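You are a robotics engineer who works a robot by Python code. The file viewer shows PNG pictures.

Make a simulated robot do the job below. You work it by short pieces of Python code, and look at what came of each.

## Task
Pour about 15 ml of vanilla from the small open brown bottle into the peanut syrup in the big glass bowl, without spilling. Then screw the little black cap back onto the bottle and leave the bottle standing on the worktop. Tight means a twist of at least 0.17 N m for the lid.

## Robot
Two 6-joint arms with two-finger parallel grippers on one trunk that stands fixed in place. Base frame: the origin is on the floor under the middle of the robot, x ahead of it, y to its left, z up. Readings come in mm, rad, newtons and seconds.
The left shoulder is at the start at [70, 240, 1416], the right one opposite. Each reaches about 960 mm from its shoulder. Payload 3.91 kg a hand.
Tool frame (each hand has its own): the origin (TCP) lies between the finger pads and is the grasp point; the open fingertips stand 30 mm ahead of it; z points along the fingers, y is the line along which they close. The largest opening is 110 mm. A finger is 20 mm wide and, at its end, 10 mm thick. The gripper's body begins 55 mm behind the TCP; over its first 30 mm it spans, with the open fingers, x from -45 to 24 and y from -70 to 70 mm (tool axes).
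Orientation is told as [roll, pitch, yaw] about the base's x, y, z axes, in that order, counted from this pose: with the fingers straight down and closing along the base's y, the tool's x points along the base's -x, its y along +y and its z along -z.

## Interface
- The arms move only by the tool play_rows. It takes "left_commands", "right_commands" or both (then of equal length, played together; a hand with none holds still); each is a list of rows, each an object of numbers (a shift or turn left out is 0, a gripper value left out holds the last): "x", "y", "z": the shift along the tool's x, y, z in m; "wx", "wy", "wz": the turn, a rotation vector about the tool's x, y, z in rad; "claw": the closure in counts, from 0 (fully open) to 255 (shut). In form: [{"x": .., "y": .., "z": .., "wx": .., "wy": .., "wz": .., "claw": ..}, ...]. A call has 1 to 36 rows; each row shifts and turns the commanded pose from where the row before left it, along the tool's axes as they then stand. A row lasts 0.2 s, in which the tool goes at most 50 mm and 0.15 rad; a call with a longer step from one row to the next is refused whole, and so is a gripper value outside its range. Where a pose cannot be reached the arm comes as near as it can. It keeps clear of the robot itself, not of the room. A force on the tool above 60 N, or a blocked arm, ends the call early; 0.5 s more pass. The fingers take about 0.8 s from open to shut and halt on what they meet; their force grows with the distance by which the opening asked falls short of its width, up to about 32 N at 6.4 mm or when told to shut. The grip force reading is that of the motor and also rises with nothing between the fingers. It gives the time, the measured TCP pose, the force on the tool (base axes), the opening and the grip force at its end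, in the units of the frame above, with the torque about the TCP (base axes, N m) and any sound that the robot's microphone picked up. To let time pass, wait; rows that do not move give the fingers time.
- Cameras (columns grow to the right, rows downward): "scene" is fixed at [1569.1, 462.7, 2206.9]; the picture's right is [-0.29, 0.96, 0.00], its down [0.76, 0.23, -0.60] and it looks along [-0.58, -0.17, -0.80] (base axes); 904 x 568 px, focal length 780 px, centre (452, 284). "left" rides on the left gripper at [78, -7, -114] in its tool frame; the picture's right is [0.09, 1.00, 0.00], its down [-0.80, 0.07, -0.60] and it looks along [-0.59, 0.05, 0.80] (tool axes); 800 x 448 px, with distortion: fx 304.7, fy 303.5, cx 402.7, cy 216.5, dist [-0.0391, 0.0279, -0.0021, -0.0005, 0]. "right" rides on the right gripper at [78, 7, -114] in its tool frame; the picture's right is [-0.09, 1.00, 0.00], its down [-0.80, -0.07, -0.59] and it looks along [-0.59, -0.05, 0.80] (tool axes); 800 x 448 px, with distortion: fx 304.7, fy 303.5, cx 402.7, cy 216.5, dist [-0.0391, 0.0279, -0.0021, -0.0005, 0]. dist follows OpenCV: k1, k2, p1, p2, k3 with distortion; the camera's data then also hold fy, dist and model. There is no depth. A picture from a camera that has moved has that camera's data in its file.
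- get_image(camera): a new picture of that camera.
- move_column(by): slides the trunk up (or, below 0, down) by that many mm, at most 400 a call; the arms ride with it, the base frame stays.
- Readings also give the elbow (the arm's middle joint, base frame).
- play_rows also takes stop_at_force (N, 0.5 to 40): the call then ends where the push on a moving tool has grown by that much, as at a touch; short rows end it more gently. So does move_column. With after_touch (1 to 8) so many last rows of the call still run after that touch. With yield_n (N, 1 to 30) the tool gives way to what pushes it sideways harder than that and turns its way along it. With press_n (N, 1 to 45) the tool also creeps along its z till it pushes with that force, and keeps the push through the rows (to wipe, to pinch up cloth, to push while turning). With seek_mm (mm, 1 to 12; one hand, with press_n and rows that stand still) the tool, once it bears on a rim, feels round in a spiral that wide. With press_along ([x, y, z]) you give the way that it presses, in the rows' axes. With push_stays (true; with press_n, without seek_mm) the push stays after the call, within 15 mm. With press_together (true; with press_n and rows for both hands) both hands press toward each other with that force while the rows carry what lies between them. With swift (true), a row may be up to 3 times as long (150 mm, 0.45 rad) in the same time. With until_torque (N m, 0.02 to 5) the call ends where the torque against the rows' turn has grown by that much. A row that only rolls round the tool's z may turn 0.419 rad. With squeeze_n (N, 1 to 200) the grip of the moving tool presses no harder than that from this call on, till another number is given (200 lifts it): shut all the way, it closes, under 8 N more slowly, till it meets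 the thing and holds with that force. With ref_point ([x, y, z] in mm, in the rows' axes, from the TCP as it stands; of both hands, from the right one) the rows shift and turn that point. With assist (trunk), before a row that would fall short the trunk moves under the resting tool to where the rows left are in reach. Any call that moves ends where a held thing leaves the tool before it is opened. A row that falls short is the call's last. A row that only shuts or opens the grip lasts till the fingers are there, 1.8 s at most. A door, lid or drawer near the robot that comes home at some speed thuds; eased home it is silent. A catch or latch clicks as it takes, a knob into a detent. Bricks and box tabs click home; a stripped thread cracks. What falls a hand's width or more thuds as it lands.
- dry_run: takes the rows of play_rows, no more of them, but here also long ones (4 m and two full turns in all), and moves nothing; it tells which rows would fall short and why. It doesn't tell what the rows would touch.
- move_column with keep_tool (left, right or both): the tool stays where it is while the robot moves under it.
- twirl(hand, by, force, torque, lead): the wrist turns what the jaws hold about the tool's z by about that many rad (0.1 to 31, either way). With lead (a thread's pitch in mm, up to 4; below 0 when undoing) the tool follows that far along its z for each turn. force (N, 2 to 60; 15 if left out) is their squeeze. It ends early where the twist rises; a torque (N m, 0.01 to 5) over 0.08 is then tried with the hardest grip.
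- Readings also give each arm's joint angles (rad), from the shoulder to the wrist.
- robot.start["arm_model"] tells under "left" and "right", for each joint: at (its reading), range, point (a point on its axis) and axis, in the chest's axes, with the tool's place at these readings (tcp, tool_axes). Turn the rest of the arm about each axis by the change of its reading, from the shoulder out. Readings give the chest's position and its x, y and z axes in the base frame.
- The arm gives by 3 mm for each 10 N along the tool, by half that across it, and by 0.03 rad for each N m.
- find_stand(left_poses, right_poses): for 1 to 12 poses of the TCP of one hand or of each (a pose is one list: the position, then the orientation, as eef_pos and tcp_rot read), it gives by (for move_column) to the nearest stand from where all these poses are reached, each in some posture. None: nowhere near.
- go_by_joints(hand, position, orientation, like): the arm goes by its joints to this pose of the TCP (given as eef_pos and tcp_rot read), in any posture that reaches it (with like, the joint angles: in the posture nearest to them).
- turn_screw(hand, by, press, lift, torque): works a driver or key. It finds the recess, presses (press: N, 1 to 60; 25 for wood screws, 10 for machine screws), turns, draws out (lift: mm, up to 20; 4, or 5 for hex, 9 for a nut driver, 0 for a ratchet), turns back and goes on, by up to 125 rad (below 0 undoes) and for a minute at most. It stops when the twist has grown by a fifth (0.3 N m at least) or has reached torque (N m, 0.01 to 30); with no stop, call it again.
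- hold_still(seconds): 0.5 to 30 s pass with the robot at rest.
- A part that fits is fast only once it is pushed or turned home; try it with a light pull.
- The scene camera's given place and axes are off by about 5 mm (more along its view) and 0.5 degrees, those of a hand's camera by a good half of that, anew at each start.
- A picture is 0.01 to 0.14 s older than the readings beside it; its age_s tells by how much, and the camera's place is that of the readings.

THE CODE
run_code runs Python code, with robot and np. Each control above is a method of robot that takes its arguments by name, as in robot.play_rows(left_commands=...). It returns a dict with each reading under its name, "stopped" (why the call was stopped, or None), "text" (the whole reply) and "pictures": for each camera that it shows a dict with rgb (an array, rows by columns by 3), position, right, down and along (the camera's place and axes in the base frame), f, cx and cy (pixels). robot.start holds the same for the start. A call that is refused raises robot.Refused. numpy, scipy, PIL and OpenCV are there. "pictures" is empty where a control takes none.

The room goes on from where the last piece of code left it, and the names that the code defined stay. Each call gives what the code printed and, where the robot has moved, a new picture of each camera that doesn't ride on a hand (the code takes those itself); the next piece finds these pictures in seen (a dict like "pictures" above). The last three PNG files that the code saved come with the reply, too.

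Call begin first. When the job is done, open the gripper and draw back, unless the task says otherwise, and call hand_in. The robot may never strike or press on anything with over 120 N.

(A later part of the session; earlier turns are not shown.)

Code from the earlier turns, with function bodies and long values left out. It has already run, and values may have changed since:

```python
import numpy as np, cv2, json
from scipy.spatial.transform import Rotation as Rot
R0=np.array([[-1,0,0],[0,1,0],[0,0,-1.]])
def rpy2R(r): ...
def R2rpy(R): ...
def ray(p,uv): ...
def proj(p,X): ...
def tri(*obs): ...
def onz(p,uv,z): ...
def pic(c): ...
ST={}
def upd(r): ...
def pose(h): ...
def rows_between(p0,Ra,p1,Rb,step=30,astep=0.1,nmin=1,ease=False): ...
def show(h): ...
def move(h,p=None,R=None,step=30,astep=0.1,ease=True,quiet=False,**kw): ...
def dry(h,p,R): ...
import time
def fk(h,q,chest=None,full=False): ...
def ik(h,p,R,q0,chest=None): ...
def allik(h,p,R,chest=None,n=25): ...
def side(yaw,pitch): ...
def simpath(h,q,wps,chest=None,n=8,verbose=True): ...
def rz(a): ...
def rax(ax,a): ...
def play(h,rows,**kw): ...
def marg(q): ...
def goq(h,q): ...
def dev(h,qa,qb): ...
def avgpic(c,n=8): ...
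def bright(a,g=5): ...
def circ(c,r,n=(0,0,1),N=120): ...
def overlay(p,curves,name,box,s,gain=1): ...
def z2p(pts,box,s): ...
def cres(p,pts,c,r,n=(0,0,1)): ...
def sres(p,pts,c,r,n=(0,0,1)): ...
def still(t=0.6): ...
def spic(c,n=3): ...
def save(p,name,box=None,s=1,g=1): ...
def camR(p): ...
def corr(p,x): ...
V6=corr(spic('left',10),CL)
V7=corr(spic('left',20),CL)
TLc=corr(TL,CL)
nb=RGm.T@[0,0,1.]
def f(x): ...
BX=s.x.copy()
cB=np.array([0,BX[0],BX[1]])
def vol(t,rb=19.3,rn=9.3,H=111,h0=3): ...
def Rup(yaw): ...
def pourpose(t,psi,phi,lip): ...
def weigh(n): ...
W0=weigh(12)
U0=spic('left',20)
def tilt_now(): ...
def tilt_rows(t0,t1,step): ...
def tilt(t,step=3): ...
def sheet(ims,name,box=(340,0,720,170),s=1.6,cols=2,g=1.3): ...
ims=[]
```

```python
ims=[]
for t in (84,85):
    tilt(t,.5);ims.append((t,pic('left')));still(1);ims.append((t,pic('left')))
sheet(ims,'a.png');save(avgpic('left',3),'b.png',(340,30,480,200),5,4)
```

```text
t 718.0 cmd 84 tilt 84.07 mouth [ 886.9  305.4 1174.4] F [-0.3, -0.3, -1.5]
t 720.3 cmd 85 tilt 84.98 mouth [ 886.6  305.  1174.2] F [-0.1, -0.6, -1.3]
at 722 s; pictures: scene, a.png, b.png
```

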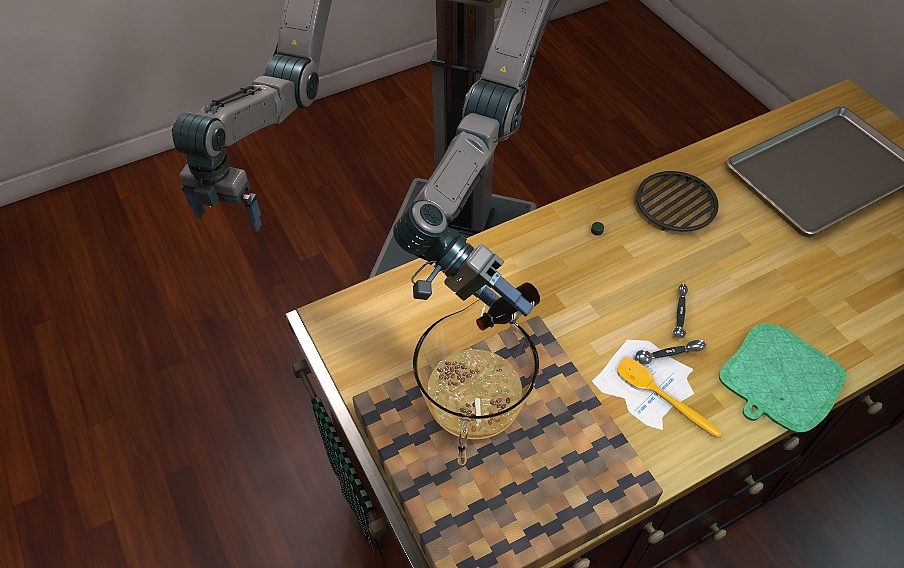

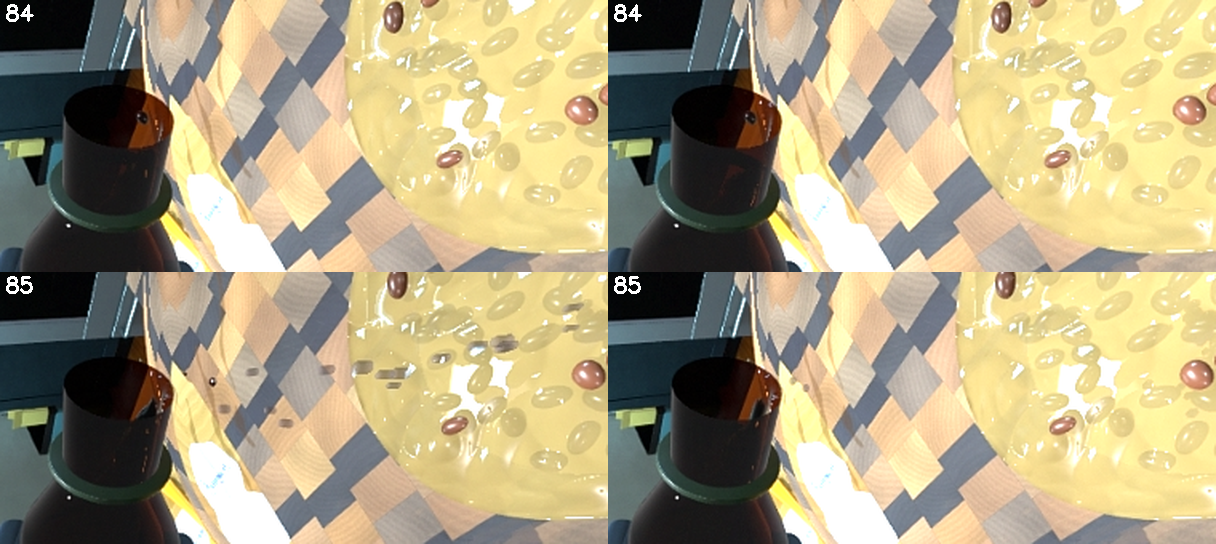

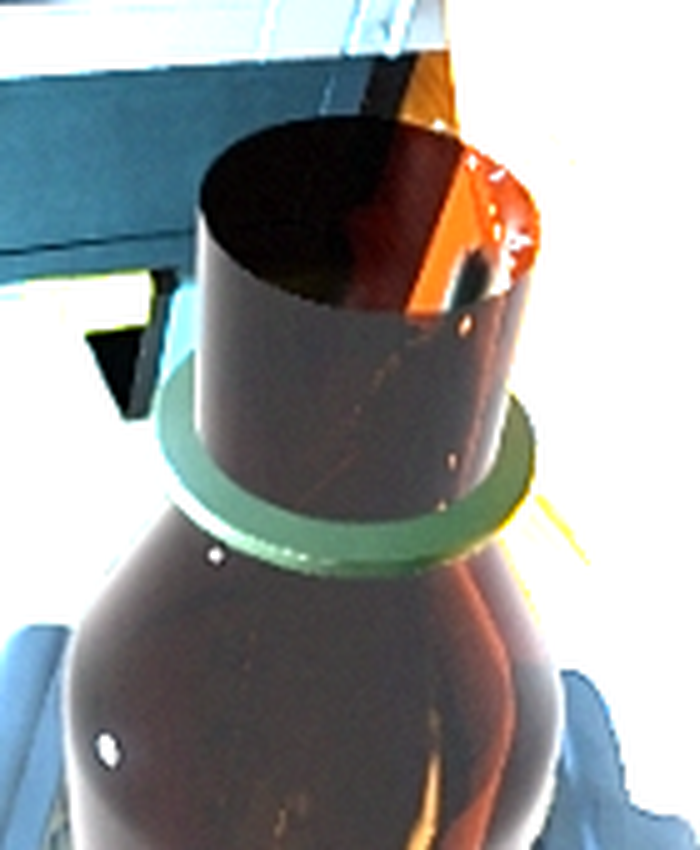

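```python
ims=[]
for t in (86,87):
    tilt(t,.25);ims.append((t,pic('left')));still(1);ims.append((t,pic('left')))
still(1.5);ims.append((t,pic('left')))
tilt(80,1);still(1.5);ims.append((80,pic('left')))
sheet(ims,'a.png',box=(340,0,800,170),s=1.4)
tilt(0,2.5);still(3)
U1=spic('left',15);save(U1,'b.png',(300,0,520,280),4,4)
```

```text
t 723.3 cmd 86 tilt 86.14 mouth [ 887.4  304.5 1173.4] F [-0.2, -0.3, -1.7]
t 727.4 cmd 87 tilt 86.93 mouth [ 887.1  305.3 1172.4] F [-0.5, 0.1, -1.4]
t 733.8 cmd 80 tilt 80.34 mouth [ 885.8  305.4 1173. ] F [-0.5, -0.9, -0.4]
t 742.4 cmd 0 tilt 0.34 mouth [ 886.9  306.3 1269.1] F [-0.6, 0.4, -0.8]
at 746 s; pictures: scene, a.png, b.png
```

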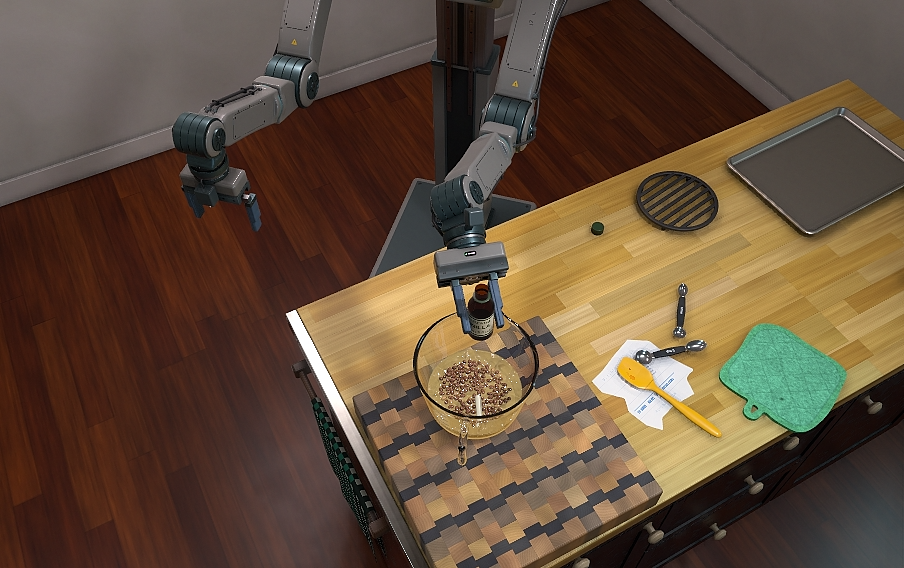

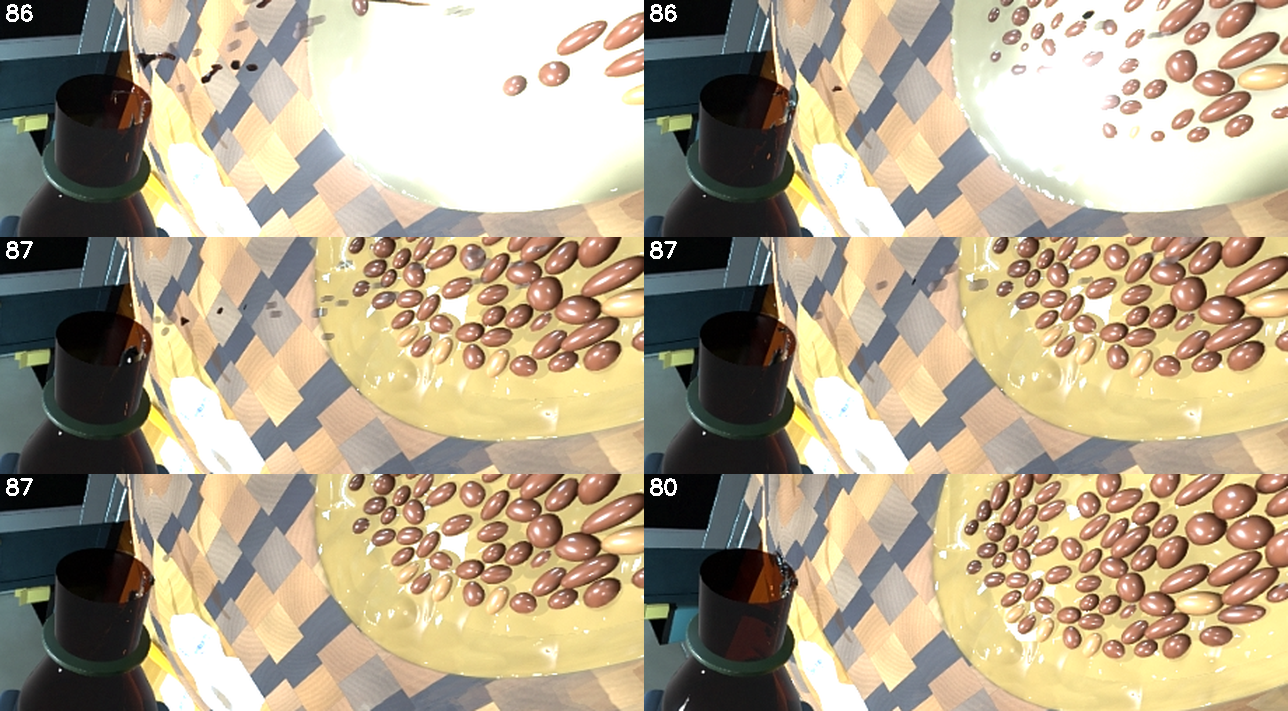

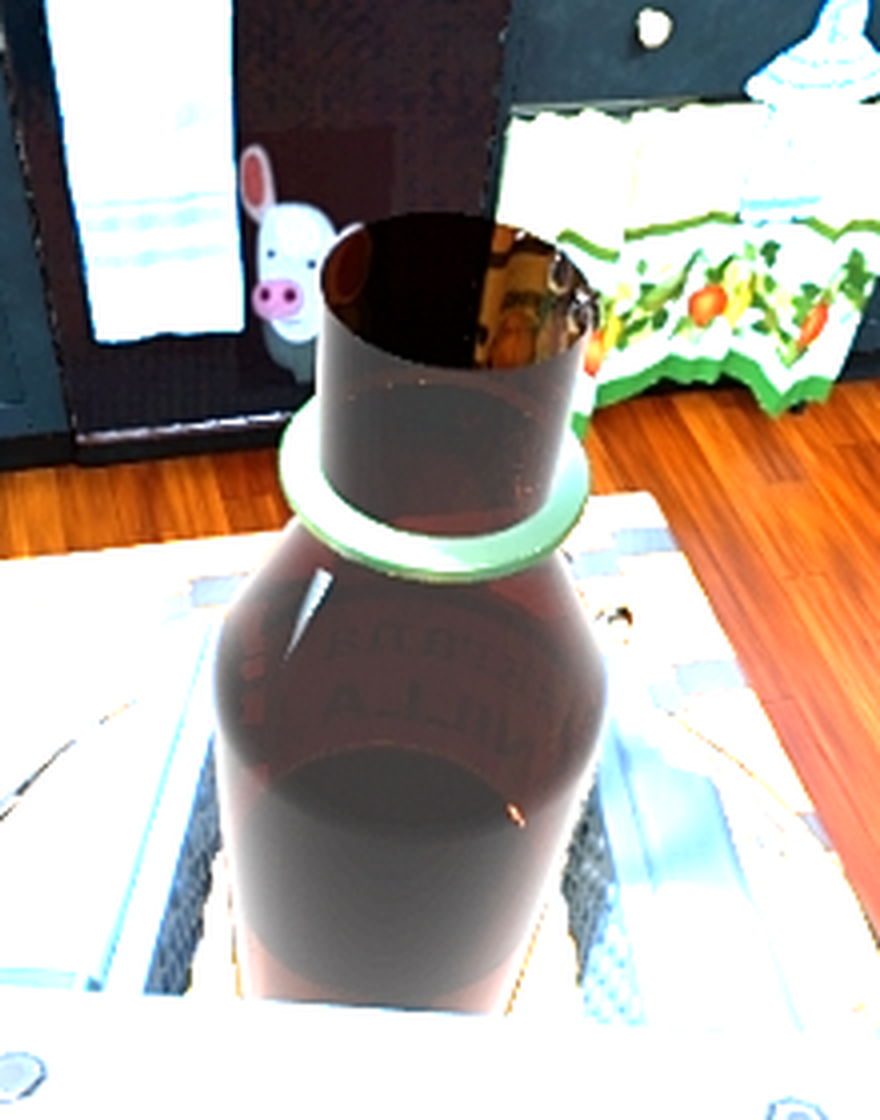

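```python
def levelfit(p,lo=-25,hi=0):
    g=p['rgb'][...,0].astype(np.float32)-p['rgb'][...,1].astype(np.float32)*.7
    from scipy.ndimage import map_coordinates
    e1=np.cross([0,1,0],nb);e1/=np.linalg.norm(e1)
    if e1[2]<0:e1=-e1
    e2=np.cross(nb,e1);a=np.linspace(-.6,.6,40);hs=np.arange(lo,hi+4,.1);v=[]
    for h in hs:
        uv=proj(TLc,cB+nb*h+BX[6]*(np.outer(np.cos(a),e1)+np.outer(np.sin(a),e2)))
        v.append(map_coordinates(g,[uv[:,1],uv[:,0]],order=1).mean())
    v=np.array(v);d=np.convolve(v,np.r_[np.ones(8),-np.ones(8)]/8,'same');d[:10]=0;d[-10:]=0
    return round(hs[d.argmax()],2),round(d.max(),2)
print([levelfit(p) for p in (V6,V7,U0,U1)])
W1=weigh(6);print('out N',np.mean(W1)-np.mean(W0))
```

```text
[(np.float64(-4.2), np.float64(1.17)), (np.float64(-4.2), np.float64(1.17)), (np.float64(-4.3), np.float64(1.06)), (np.float64(-10.3), np.float64(1.44))]
[-1.11, -1.2, -1.13, -1.11, -1.14, -1.12] -1.135 +- 0.0122
out N 0.0708333333333333
at 928 s; pictures: scene
```

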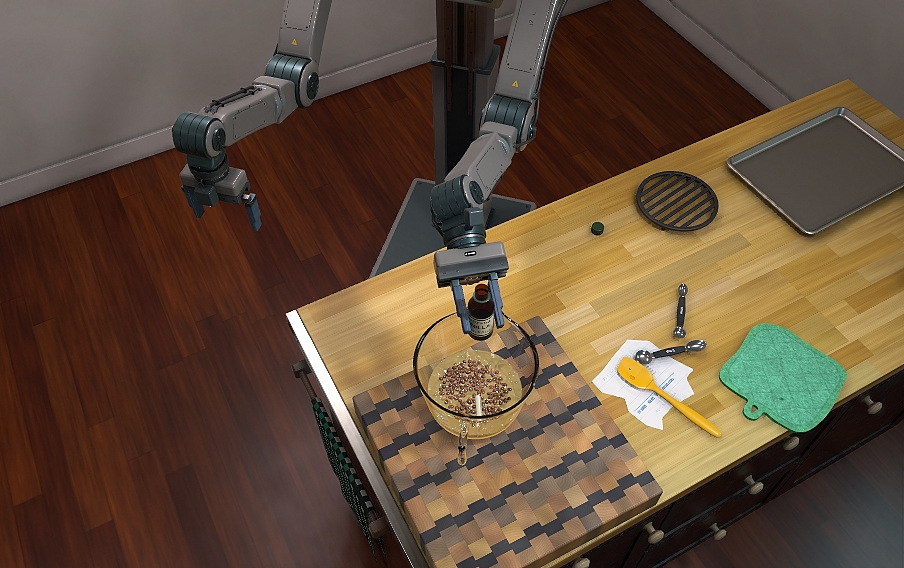

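```python
def pour_to(tmax,t_start):
    ims=[]
    tilt(70,2.5);tilt(80,1);still(1.5);tilt(t_start,.3);still(1);ims.append((t_start,pic('left')))
    tm=(t_start+tmax)/2
    tilt(tm,.1);ims.append((tm,pic('left')));sc=pic('scene')
    tilt(tmax,.1);ims.append((tmax,pic('left')));still(1.5);ims.append((tmax,pic('left')));still(1.5);ims.append((tmax,pic('left')))
    tilt(80,1);still(1.5);ims.append((80,pic('left')))
    sheet(ims,'a.png',box=(340,0,800,170),s=1.4);save(sc,'s.png',(390,270,570,450),5)
    tilt(0,2.5);still(3)
    U=spic('left',15);save(U,'b.png',(300,0,520,280),3,4);print(levelfit(U));return U
U2=pour_to(89,86)
```

```text
t 934.0 cmd 70 tilt 69.89 mouth [ 886.4  306.3 1182. ] F [-0.4, 0.4, -0.6]
t 936.3 cmd 80 tilt 79.9 mouth [ 887.2  305.4 1172.1] F [0.4, 0.5, -0.9]
t 942.5 cmd 86 tilt 85.88 mouth [ 887.4  306.2 1173.9] F [0.0, 0.4, -1.5]
t 946.9 cmd 87.5 tilt 87.57 mouth [ 888.4  307.4 1172.3] F [-0.1, -0.2, -1.6]
t 951.3 cmd 89 tilt 88.93 mouth [ 888.   306.8 1173. ] F [0.1, -0.8, -1.2]
t 959.6 cmd 80 tilt 80.21 mouth [ 889.   306.6 1171.8] F [0.4, -0.3, -0.8]
t 968.3 cmd 0 tilt 0.23 mouth [ 888.5  308.2 1267.4] F [-1.1, 0.3, -0.8]
(np.float64(-17.2), np.float64(0.85))
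at 972 s; pictures: scene, a.png, s.png, b.png
```

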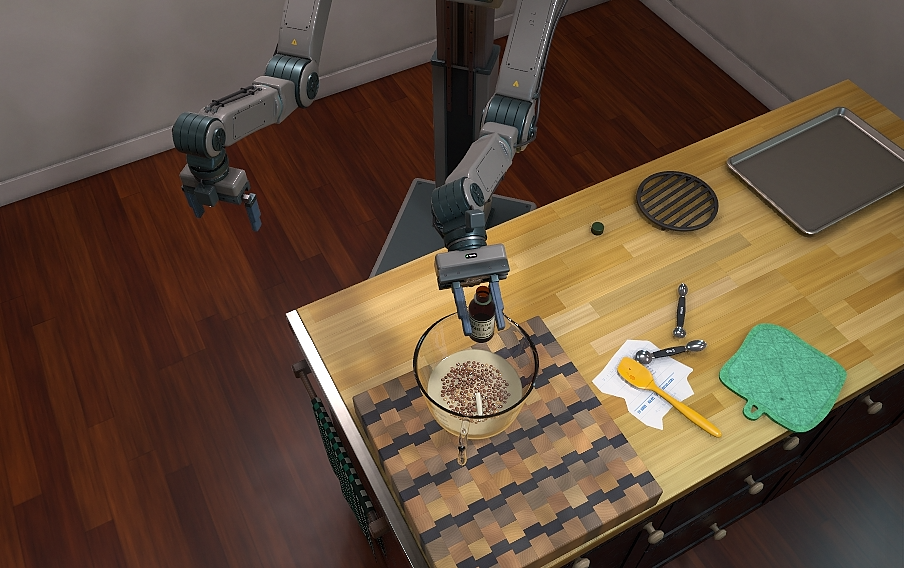

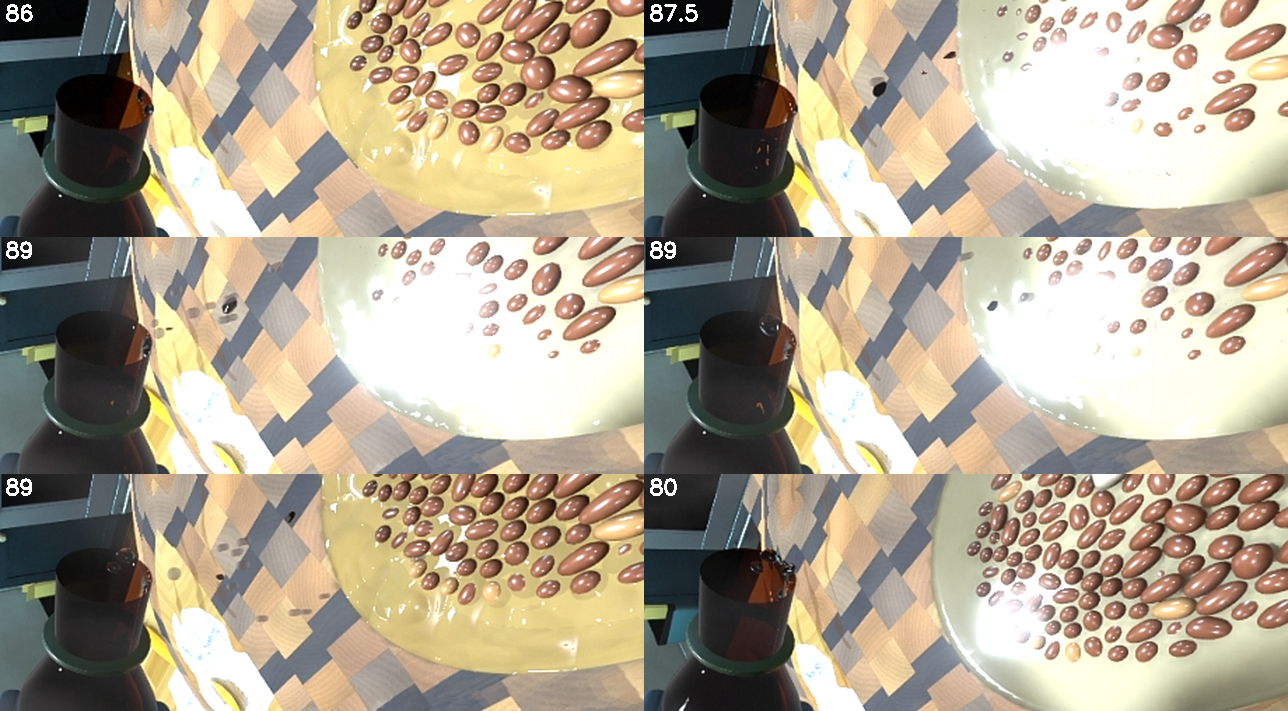

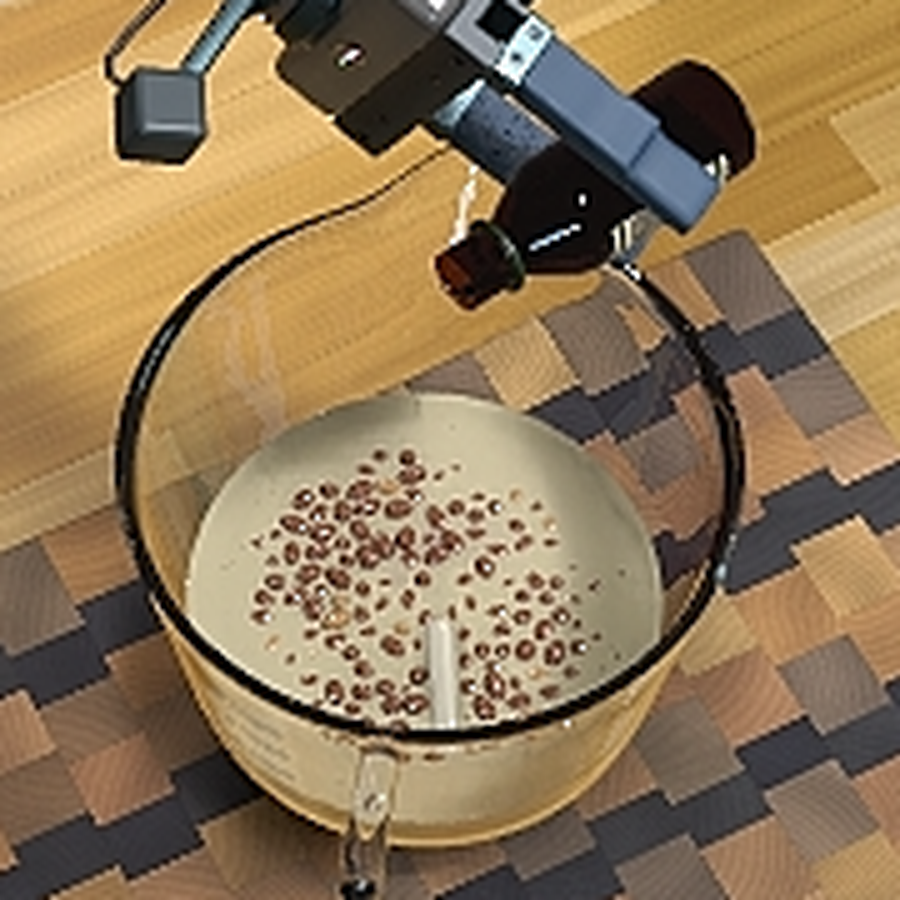

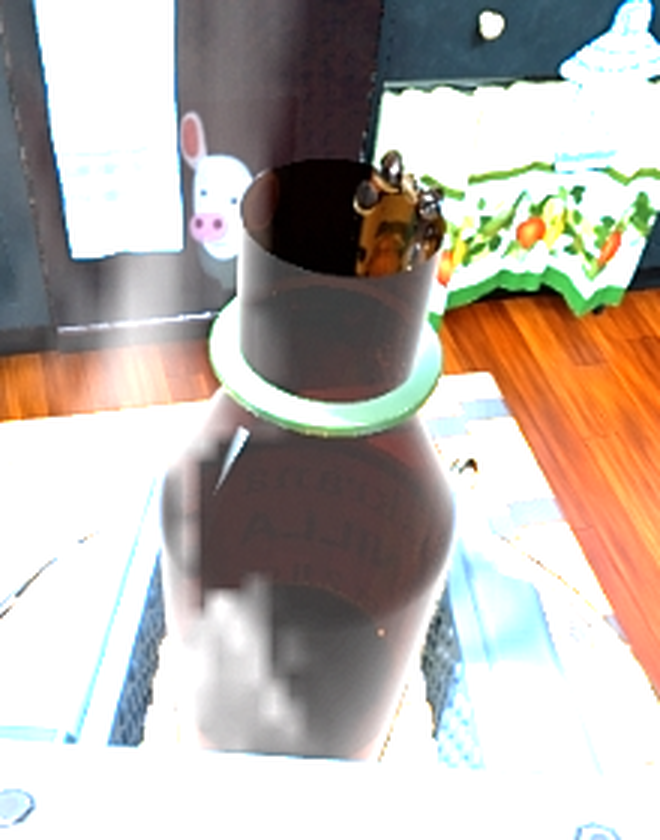

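```python
W2=weigh(10);print('out N',np.mean(W2)-np.mean(W0))
U3=spic('left',15);save(U3,'b.png',(300,0,520,280),4,4);print(levelfit(U3))
save(spic('scene',5),'s.png',(340,260,680,568),3.5)
```

```text
[-0.99, -1.04, -1.06, -1.03, -1.03, -1.08, -1.04, -1.04, -1.05, -1.07] -1.043 +- 0.0095
out N 0.16283333333333316
(np.float64(-17.2), np.float64(1.05))
at 1275 s; pictures: scene, b.png, s.png
```

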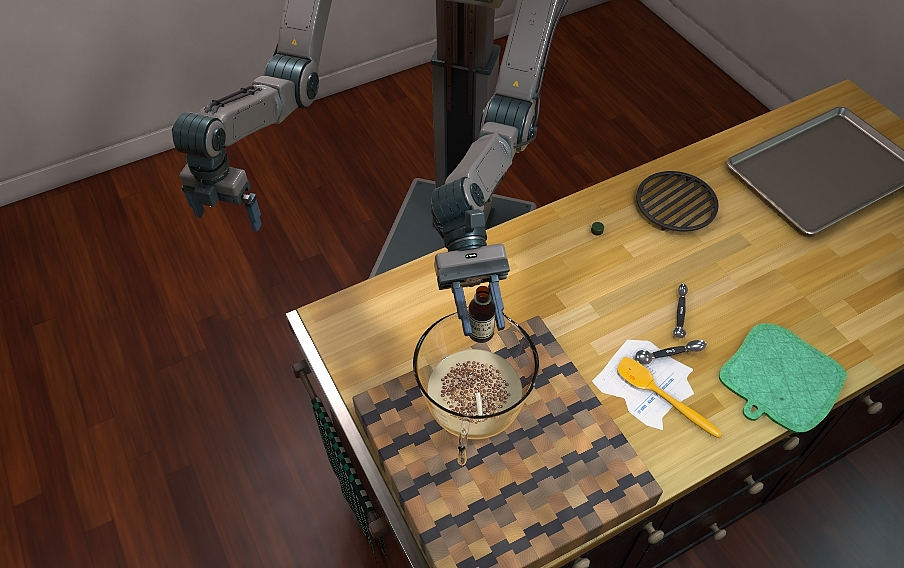

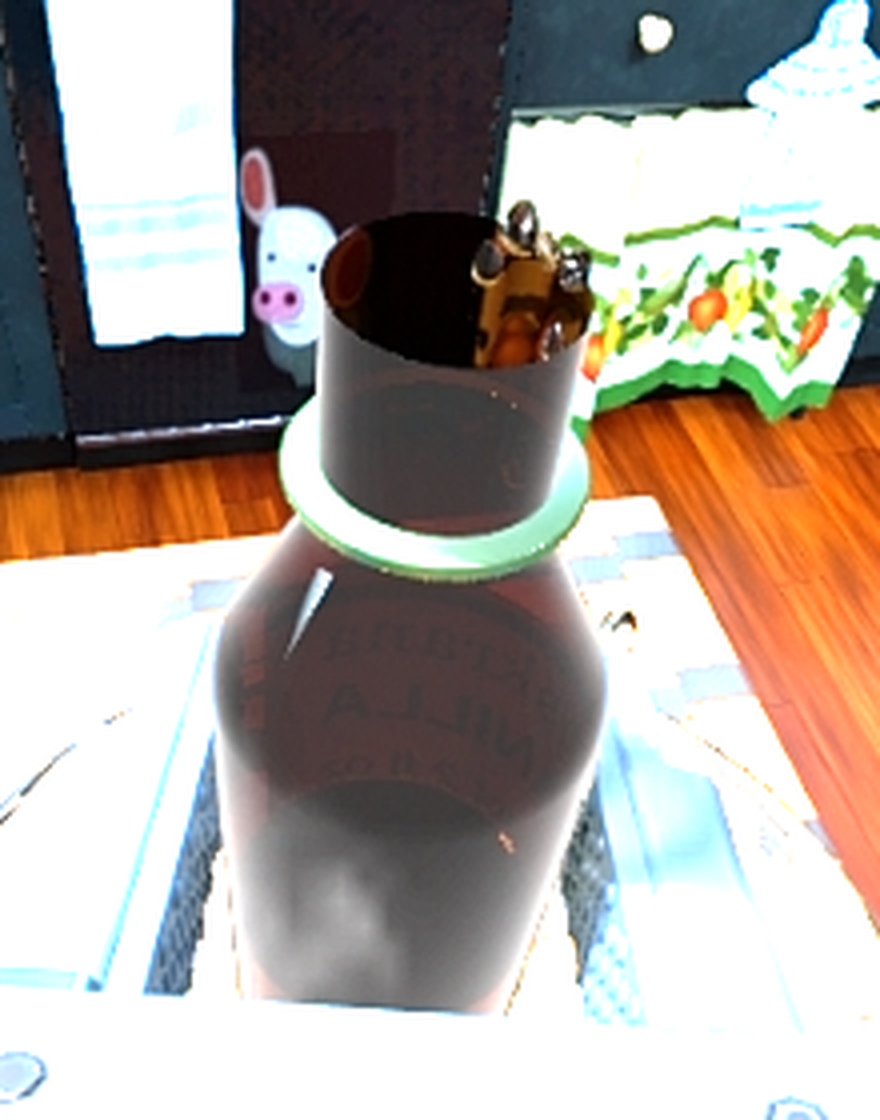

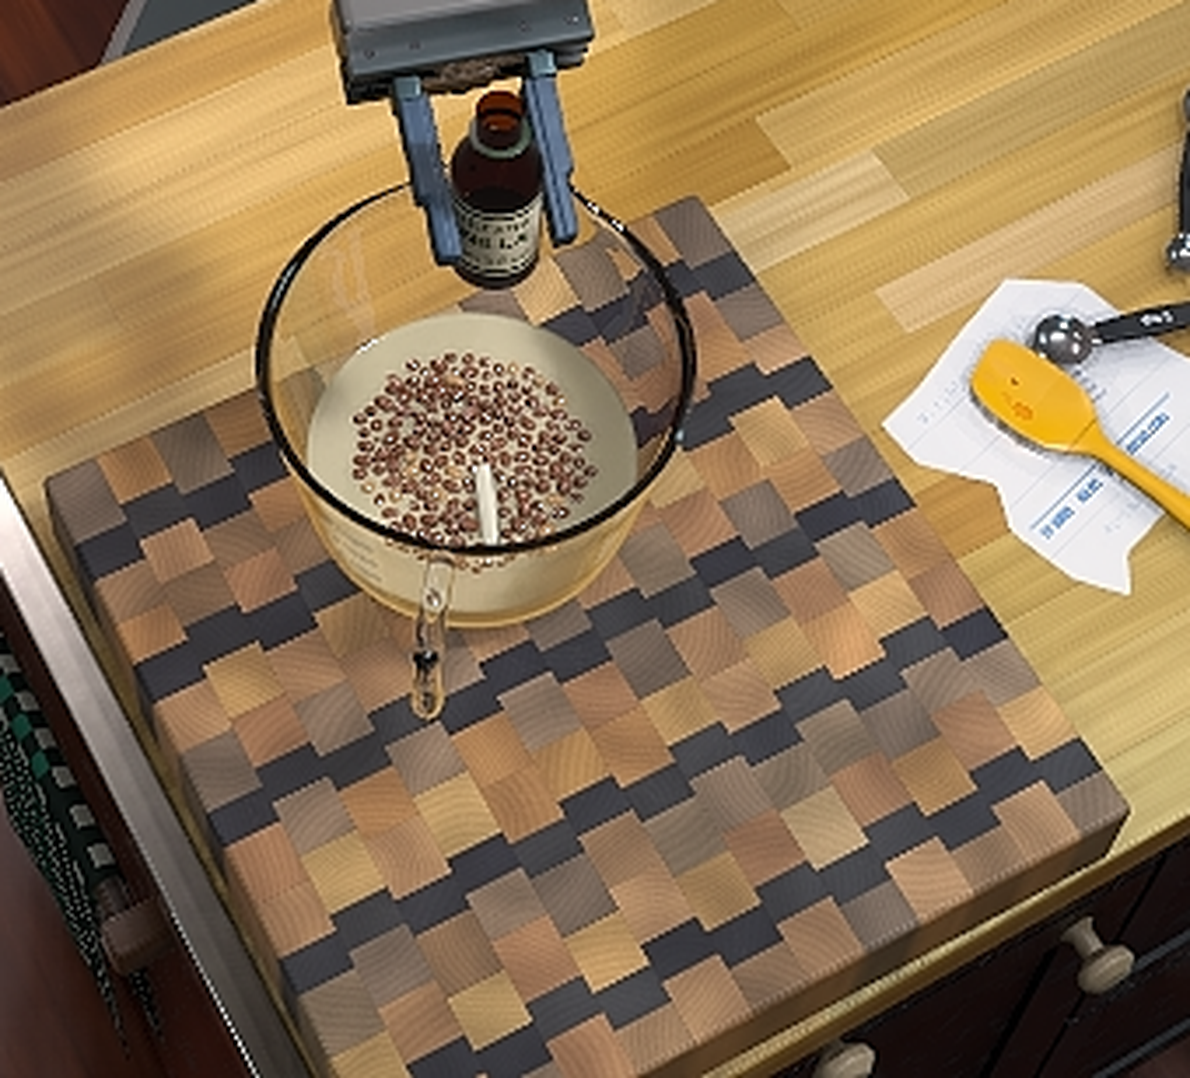

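```python
B=np.array([690,128.])
wps=[([770,270,1200],Rup(26)),([700,180,1110],Rup(16)),([*B,1010],Rup(4)),([*B,957],Rup(4)),([B[0]-45,B[1],975],Rup(4)),([B[0]-45,B[1]+10,1090],Rup(10)),([620,250,1150],Rup(28))]
simpath('left',np.array(ST['left_joint angles']),wps)
def dryw(h,wps):
    p0,Ra=pose(h);rows=[]
    for p,R in wps: rows+=rows_between(p0,Ra,np.array(p,float),R,50,.15);p0,Ra=np.array(p,float),R
    print(len(rows),robot.dry_run(**{h+'_commands':rows[:36]})['text'])
dryw('left',wps)
```

```text
[ 770.  270. 1200.] [ 0.55 -0.11  0.    1.62  2.53  1.03  0.43] err 0.0 jump 0.07 elbow [ 300.  192. 1078.]
[ 700.  180. 1110.] [ 0.26 -0.3   0.    1.74  2.53  0.8   0.28] err 0.0 jump 0.04 elbow [ 193.  118. 1043.]
[ 690.  128. 1010.] [ 0.16 -0.29  0.    1.58  2.72  0.52  0.13] err 0.0 jump 0.04 elbow [ 154.  120. 1032.]
[690. 128. 957.] [ 0.15 -0.26  0.    1.45  2.63  0.39  0.26] err 0.0 jump 0.02 elbow [ 152.  132. 1028.]
[645. 128. 975.] [ 0.04 -0.31  0.    1.63  2.72  0.44  0.12] err 0.0 jump 0.02 elbow [ 106.  116. 1026.]
[ 645.  138. 1090.] [ 0.1  -0.4   0.    1.86  2.65  0.71  0.06] err 3.6 jump 0.04 elbow [ 128.   79. 1043.]
[ 620.  250. 1150.] [ 0.16 -0.27  0.    2.02  2.42  0.99  0.34] err 0.6 jump 0.06 elbow [ 155.  129. 1030.]
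18 left hand would fall short: row 5, 6, 7, 8, 9, 12, 13, 14, 15 (row 5: the arm would meet the robot's body; short by 20.0 mm and 0.017 rad; the last pose is in reach with the trunk moved by -300.0 mm; with assist the robot looks for a place from which the rows are in reach)
at 1275 s; pictures: scene
```

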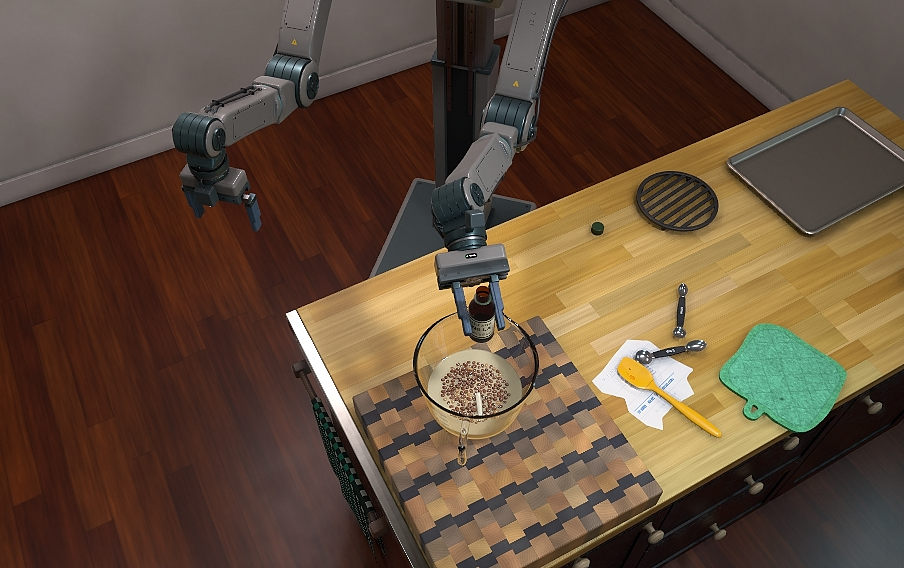

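```python
def P6(p,R): return [float(v) for v in p]+R2rpy(R).tolist()
for Bc in ([690,128],[730,140],[760,140],[720,170],[760,110],[780,150]):
    print('B',Bc)
    for yw in (4,-3):
        wps=[([790,260,1200],Rup(24)),([Bc[0]+10,Bc[1]+60,1100],Rup(14)),([*Bc,1000],Rup(yw)),([*Bc,957],Rup(yw))]
        q=simpath('left',np.array(ST['left_joint angles']),wps,verbose=False);print('  ',yw,q.round(2),end=' ');dryw('left',wps)
    print('   top',robot.find_stand(left_poses=[P6(Bc+[1030],R0),P6(Bc+[1070],R0)])['text'],[ (y,robot.find_stand(right_poses=[P6(Bc+[962],side(y,12))])['text']) for y in (60,75,90)])
```

```text
B [690, 128]
   4 [ 0.15 -0.26  0.    1.45  2.63  0.39  0.26] 11 left hand would fall short: row 6, 7, 8, 9, 10 (row 6: the arm would meet the robot's body; short by 17.0 mm and 0.017 rad; the last pose is in reach with the trunk moved by -550.0 mm; with assist the robot looks for a place from which the rows are in reach)
   -3 [ 0.15 -0.24  0.    1.46  2.86  0.38  0.03] 11 left hand would fall short: row 6, 7, 8, 9, 10 (row 6: the arm would meet the robot's body; short by 17.0 mm and 0.017 rad; the last pose is in reach with the trunk moved by -500.0 mm; with assist the robot looks for a place from which the rows are in reach)
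   top by: 0.0 [(60, 'by: -700.0'), (75, 'by: -500.0'), (90, 'by: -400.0')]
B [730, 140]
   4 [ 0.26 -0.22  0.    1.33  2.62  0.38  0.33] 10 left hand would fall short: row 7, 8, 9 (row 7: the arm would meet the robot's body; short by 18.0 mm and 0.035 rad; the last pose is in reach with the trunk moved by -450.0 mm; with assist the robot looks for a place from which the rows are in reach)
   -3 [ 0.25 -0.19  0.    1.34  2.86  0.36  0.08] 10 left hand would fall short: row 9 (row 9: joint 4 at its end (1 is at the shoulder); short by 18.0 mm and 0.07 rad; the last pose is in reach with the trunk moved by -350.0 mm; with assist the robot looks for a place from which the rows are in reach)
   top by: 0.0 [(60, 'by: -700.0'), (75, 'by: -400.0'), (90, 'by: -400.0')]
B [760, 140]
   4 [ 0.34 -0.2   0.    1.22  2.58  0.36  0.4 ] 10 left hand would fall short: row 8, 9 (row 8: the arm would meet the robot's body; short by 6.0 mm and 0.017 rad; another posture of the arm reaches the last pose; with assist the robot looks for a place from which the rows are in reach)
   -3 [ 0.33 -0.18  0.    1.23  2.86  0.34  0.11] 10 left hand would fall short: row 9 (row 9: joint 4 at its end (1 is at the shoulder); short by 19.0 mm and 0.07 rad; no clear posture reaches the last pose from here; it does with the tool turned by [-0.017, -0.262, 0.0] rad about the base axes; with assist the robot looks for a place from which the rows are in reach)
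   top by: 0.0 [(60, 'by: -600.0'), (75, 'by: -400.0'), (90, 'by: -400.0')]
B [720, 170]
   4 [ 0.23 -0.16  0.    1.38  2.74  0.4   0.26] 10 every row is in reach
   -3 [ 0.22 -0.15  0.    1.38  2.86  0.37  0.11] 10 left hand would fall short: row 9 (row 9: joint 4 at its end (1 is at the shoulder); short by 38.0 mm and 0.122 rad; no clear posture reaches the last pose from here; it does with the tool turned by [0.087, 0.0, 0.244] rad about the base axes; with assist the robot looks for a place from which the rows are in reach)
   top by: 0.0 [(60, 'by: -800.0'), (75, 'by: -600.0'), (90, 'by: -400.0')]
B [760, 110]
   4 [ 0.34 -0.25  0.    1.19  2.45  0.36  0.48] 10 left hand would fall short: row 6, 7, 8, 9 (row 6: the arm would meet the robot's body; short by 27.0 mm and 0.035 rad; the last pose is in reach with the trunk moved by -500.0 mm; with assist the robot looks for a place from which the rows are in reach)
   -3 [ 0.34 -0.22  0.    1.21  2.86  0.33  0.08] 10 left hand would fall short: row 6, 7, 8, 9 (row 6: the arm would meet the robot's body; short by 27.0 mm and 0.035 rad; the last pose is in reach with the trunk moved by -450.0 mm; with assist the robot looks for a place from which the rows are in reach)
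   top by: -100.0 [(60, 'by: -500.0'), (75, 'by: -400.0'), (90, 'by: -400.0')]
B [780, 150]
   4 [ 0.39 -0.18  0.    1.15  2.58  0.35  0.43] 10 every row is in reach
   -3 [ 0.39 -0.15  0.    1.16  2.86  0.32  0.13] 10 left hand would fall short: row 9 (row 9: joint 4 at its end (1 is at the shoulder); short by 18.0 mm and 0.07 rad; no clear posture reaches the last pose from here; it does with the tool turned by [0.052, -0.192, 0.175] rad about the base axes; with assist the robot looks for a place from which the rows are in reach)
   top by: -100.0 [(60, 'by: -600.0'), (75, 'by: -400.0'), (90, 'by: None')]
at 1275 s; pictures: scene
```

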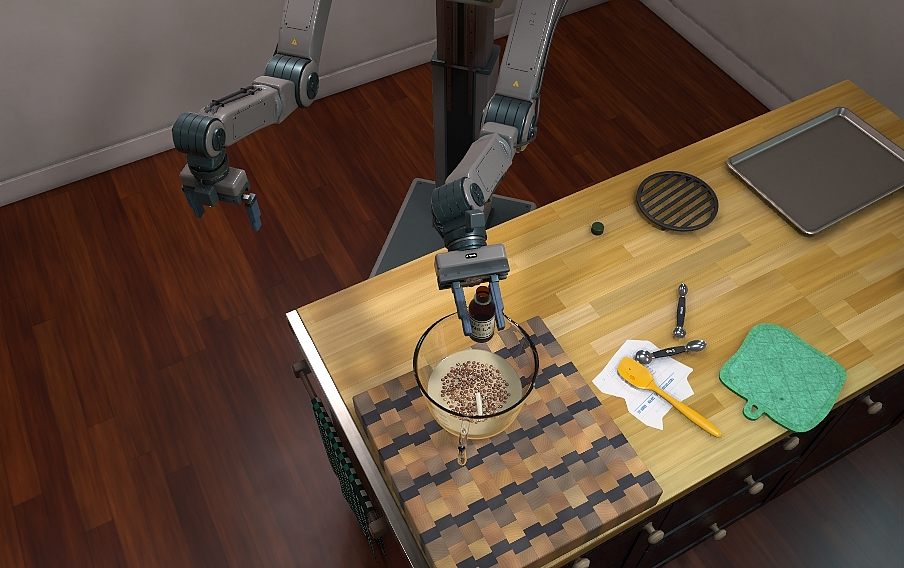

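```python
def fs(**k): return robot.find_stand(**k).get('by')
t0=time.time()
print(robot.find_stand(left_poses=[P6([700,100,1030],R0)]).keys())
for x in (660,700,740,780):
    print('L',x,[(y,fs(left_poses=[P6([x,y,1030],R0)])) for y in (130,110,90,70,50)])
for x in (620,660,700,740):
    for yw in (75,90):
        print('R',x,yw,[(y,fs(right_poses=[P6([x,y,965],side(yw,8))])) for y in (50,70,90,110)])
print(time.time()-t0)
```

```text
dict_keys(['stopped', 'text', 'by', 'pictures'])
L 660 [(130, 0.0), (110, 0.0), (90, 0.0), (70, None), (50, None)]
L 700 [(130, 0.0), (110, 0.0), (90, 0.0), (70, 0.0), (50, 0.0)]
L 740 [(130, -100.0), (110, -100.0), (90, -100.0), (70, -100.0), (50, -100.0)]
L 780 [(130, -100.0), (110, -100.0), (90, -100.0), (70, -200.0), (50, None)]
R 620 75 [(50, -400.0), (70, -500.0), (90, -600.0), (110, -700.0)]
R 620 90 [(50, -200.0), (70, -300.0), (90, -400.0), (110, -500.0)]
R 660 75 [(50, -200.0), (70, -400.0), (90, -500.0), (110, -600.0)]
R 660 90 [(50, -300.0), (70, -300.0), (90, -300.0), (110, -400.0)]
R 700 75 [(50, -300.0), (70, -300.0), (90, -300.0), (110, -400.0)]
R 700 90 [(50, -400.0), (70, -400.0), (90, -400.0), (110, -400.0)]
R 740 75 [(50, -400.0), (70, -400.0), (90, -400.0), (110, -400.0)]
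R 740 90 [(50, -400.0), (70, -400.0), (90, -400.0), (110, -400.0)]
4.562758207321167
at 1275 s; pictures: scene
```

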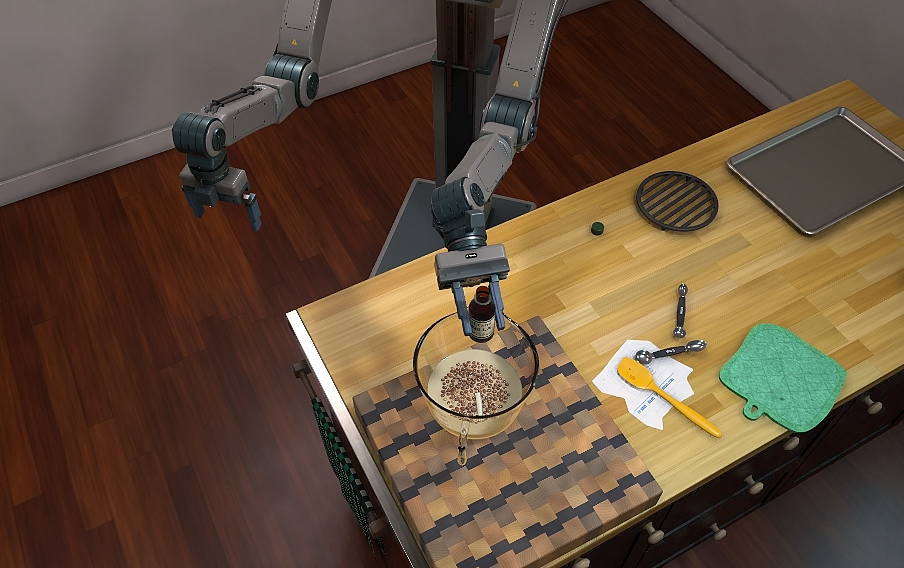

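```python
def qwps(h,qa,qb,n=4):
    out=[]
    for t in np.linspace(0,1,n+1)[1:]:
        P,R=fk(h,qa+(qb-qa)*t);out.append((P,Rot.from_matrix(R).as_matrix()))
    return out
qr=np.array(ST['right_joint angles'])
for Bc in ([705,55],[705,70],[700,85],[690,100]):
  for yw in (70,80,90):
    Rs=side(yw,10);pg=np.array(Bc+[965.])-8*Rs[:,2]
    qp,e=ik('right',pg-90*Rs[:,2]+[0,0,20],Rs,[0.53,-0.1,0,0.85,1.22,-1.04,1.49]);qg,e2=ik('right',pg,Rs,qp)
    print(Bc,yw,qg.round(2),round(e,1),round(e2,1),end=' ')
    dryw('right',qwps('right',qr,qp)+[(pg,Rs)])
```

```text
[705, 55] 70 [ 0.52 -0.17  0.    0.89  1.3  -1.09  1.49] 0.0 0.0 20 every row is in reach
[705, 55] 80 [ 0.63 -0.15  0.    0.7   1.34 -1.25  1.38] 0.0 0.0 18 every row is in reach
[705, 55] 90 [ 0.82 -0.13  0.    0.37  1.36 -1.38  1.21] 0.0 0.0 18 every row is in reach
[705, 70] 70 [ 0.52 -0.2   0.    0.88  1.29 -1.08  1.48] 0.0 0.0 20 every row is in reach
[705, 70] 80 [ 0.64 -0.17  0.    0.68  1.33 -1.23  1.38] 0.0 0.0 18 every row is in reach
[705, 70] 90 [ 0.84 -0.15  0.    0.32  1.36 -1.36  1.19] 0.0 0.0 18 every row is in reach
[700, 85] 70 [ 0.51 -0.22  0.    0.88  1.27 -1.06  1.48] 0.0 0.0 20 every row is in reach
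[700, 85] 80 [ 0.63 -0.19  0.    0.69  1.31 -1.22  1.38] 0.0 0.0 18 every row is in reach
[700, 85] 90 [ 0.82 -0.17  0.    0.36  1.34 -1.34  1.21] 0.0 0.0 18 every row is in reach
[690, 100] 70 [ 0.49 -0.25  0.    0.91  1.23 -1.05  1.49] 0.0 0.0 20 every row is in reach
[690, 100] 80 [ 0.6  -0.22  0.    0.74  1.28 -1.21  1.4 ] 0.0 0.0 18 every row is in reach
[690, 100] 90 [ 0.76 -0.2   0.    0.45  1.31 -1.34  1.26] 0.0 0.0 18 every row is in reach
at 1275 s; pictures: scene
```

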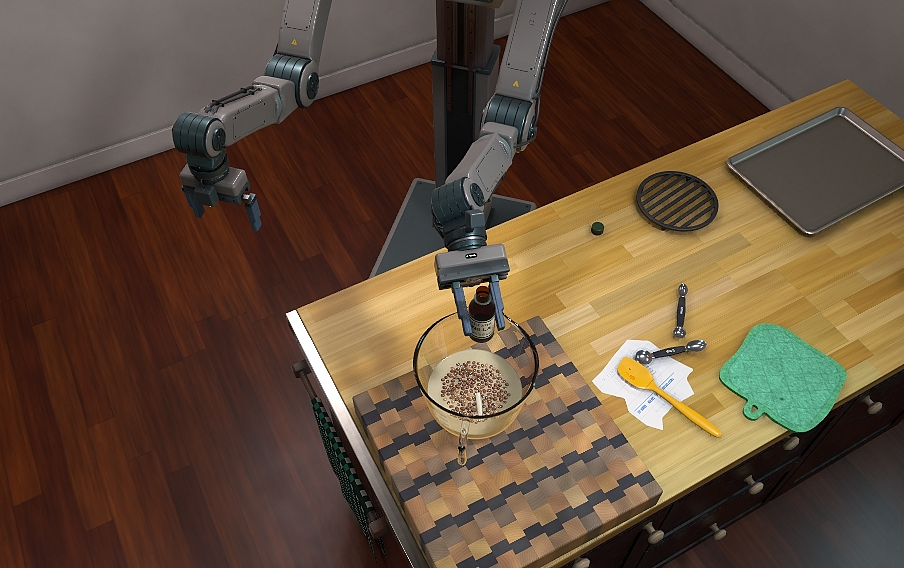

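```python
def dryq(h,wps):
    p0,Ra=pose(h);rows=[]
    for p,R in wps: rows+=rows_between(p0,Ra,np.array(p,float),R,50,.15);p0,Ra=np.array(p,float),R
    t=robot.dry_run(**{h+'_commands':rows[:36]})['text']
    return 'OK' if 'every row' in t else t[t.find('(')+1:t.find('; the last') if '; the last' in t else t.find('(')+90]
for Bc in ([690,175],[705,170],[720,160],[735,150],[750,145]):
  print(Bc)
  for yw in (0,3):
    print('   L',yw,dryq('left',[([790,270,1200],Rup(24)),([Bc[0]+15,Bc[1]+70,1090],Rup(14)),([Bc[0],Bc[1]+10,990],Rup(yw+2)),([*Bc,957],Rup(yw))]))
  for yw in (62,70,78):
    Rs=side(yw,10);pg=np.array(Bc+[965.])-10*Rs[:,2]
    qp,e=ik('right',pg-90*Rs[:,2]+[0,0,20],Rs,[0.53,-0.1,0,0.85,1.22,-1.04,1.49]);qg,e2=ik('right',pg,Rs,qp)
    print('   R',yw,qg.round(2),round(e2,1),dryq('right',qwps('right',qr,qp)+[(pg,Rs)]))
```

```text
[690, 175]
   L 0 row 10: joint 4 at its end (1 is at the shoulder); short by 21.0 mm and 0.052 rad; no cle
   L 3 OK
   R 62 [ 0.46 -0.38  0.    0.89  1.15 -0.83  1.48] 0.0 row 13: the arm would meet the robot's body; short by 9.0 mm and 0.07 rad
   R 70 [ 0.54 -0.35  0.    0.78  1.21 -0.95  1.43] 0.0 row 16: the arm would meet the robot's body; short by 11.0 mm and 0.14 rad
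   R 78 [ 0.64 -0.32  0.    0.62  1.26 -1.07  1.35] 0.0 row 18: the arm would meet the robot's body; short by 16.0 mm and 0.0 rad
[705, 170]
   L 0 OK
   L 3 OK
   R 62 [ 0.51 -0.36  0.    0.82  1.2  -0.82  1.46] 0.0 row 14: the arm would meet the robot's body; short by 4.0 mm and 0.07 rad
   R 70 [ 0.6  -0.33  0.    0.69  1.25 -0.94  1.39] 0.0 row 17: the arm would meet the robot's body; short by 10.0 mm and 0.14 rad
   R 78 [ 0.72 -0.3   0.    0.5   1.31 -1.06  1.29] 0.0 OK
[720, 160]
   L 0 OK
   L 3 OK
   R 62 [ 0.56 -0.34  0.    0.76  1.25 -0.82  1.43] 0.0 row 16: the arm would meet the robot's body; short by 6.0 mm and 0.105 rad
   R 70 [ 0.65 -0.31  0.    0.61  1.3  -0.94  1.35] 0.0 row 18: the arm would meet the robot's body; short by 21.0 mm and 0.0 rad; another postur
   R 78 [ 0.8  -0.28  0.    0.35  1.38 -1.05  1.22] 0.0 OK
[735, 150]
   L 0 OK
   L 3 OK
   R 62 [ 0.61 -0.31  0.    0.68  1.3  -0.82  1.39] 0.0 row 18: the arm would meet the robot's body; short by 9.0 mm and 0.14 rad
   R 70 [ 0.71 -0.28  0.    0.51  1.36 -0.94  1.3 ] 0.0 OK
   R 78 [ 0.93 -0.26  0.    0.1   1.49 -1.04  1.08] 2.6 OK
[750, 145]
   L 0 OK
   L 3 OK
   R 62 [ 0.67 -0.3   0.    0.58  1.36 -0.81  1.34] 0.0 row 19: the arm would meet the robot's body; short by 48.0 mm and 0.0 rad; another postur
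   R 70 [ 0.81 -0.27  0.    0.34  1.45 -0.93  1.2 ] 0.0 OK
   R 78 [ 0.94 -0.25  0.    0.1   1.48 -1.02  1.09] 11.0 row 19: joint 3 at its end (1 is at the shoulder); short by 22.0 mm and 0.0 rad
at 1275 s; pictures: scene
```

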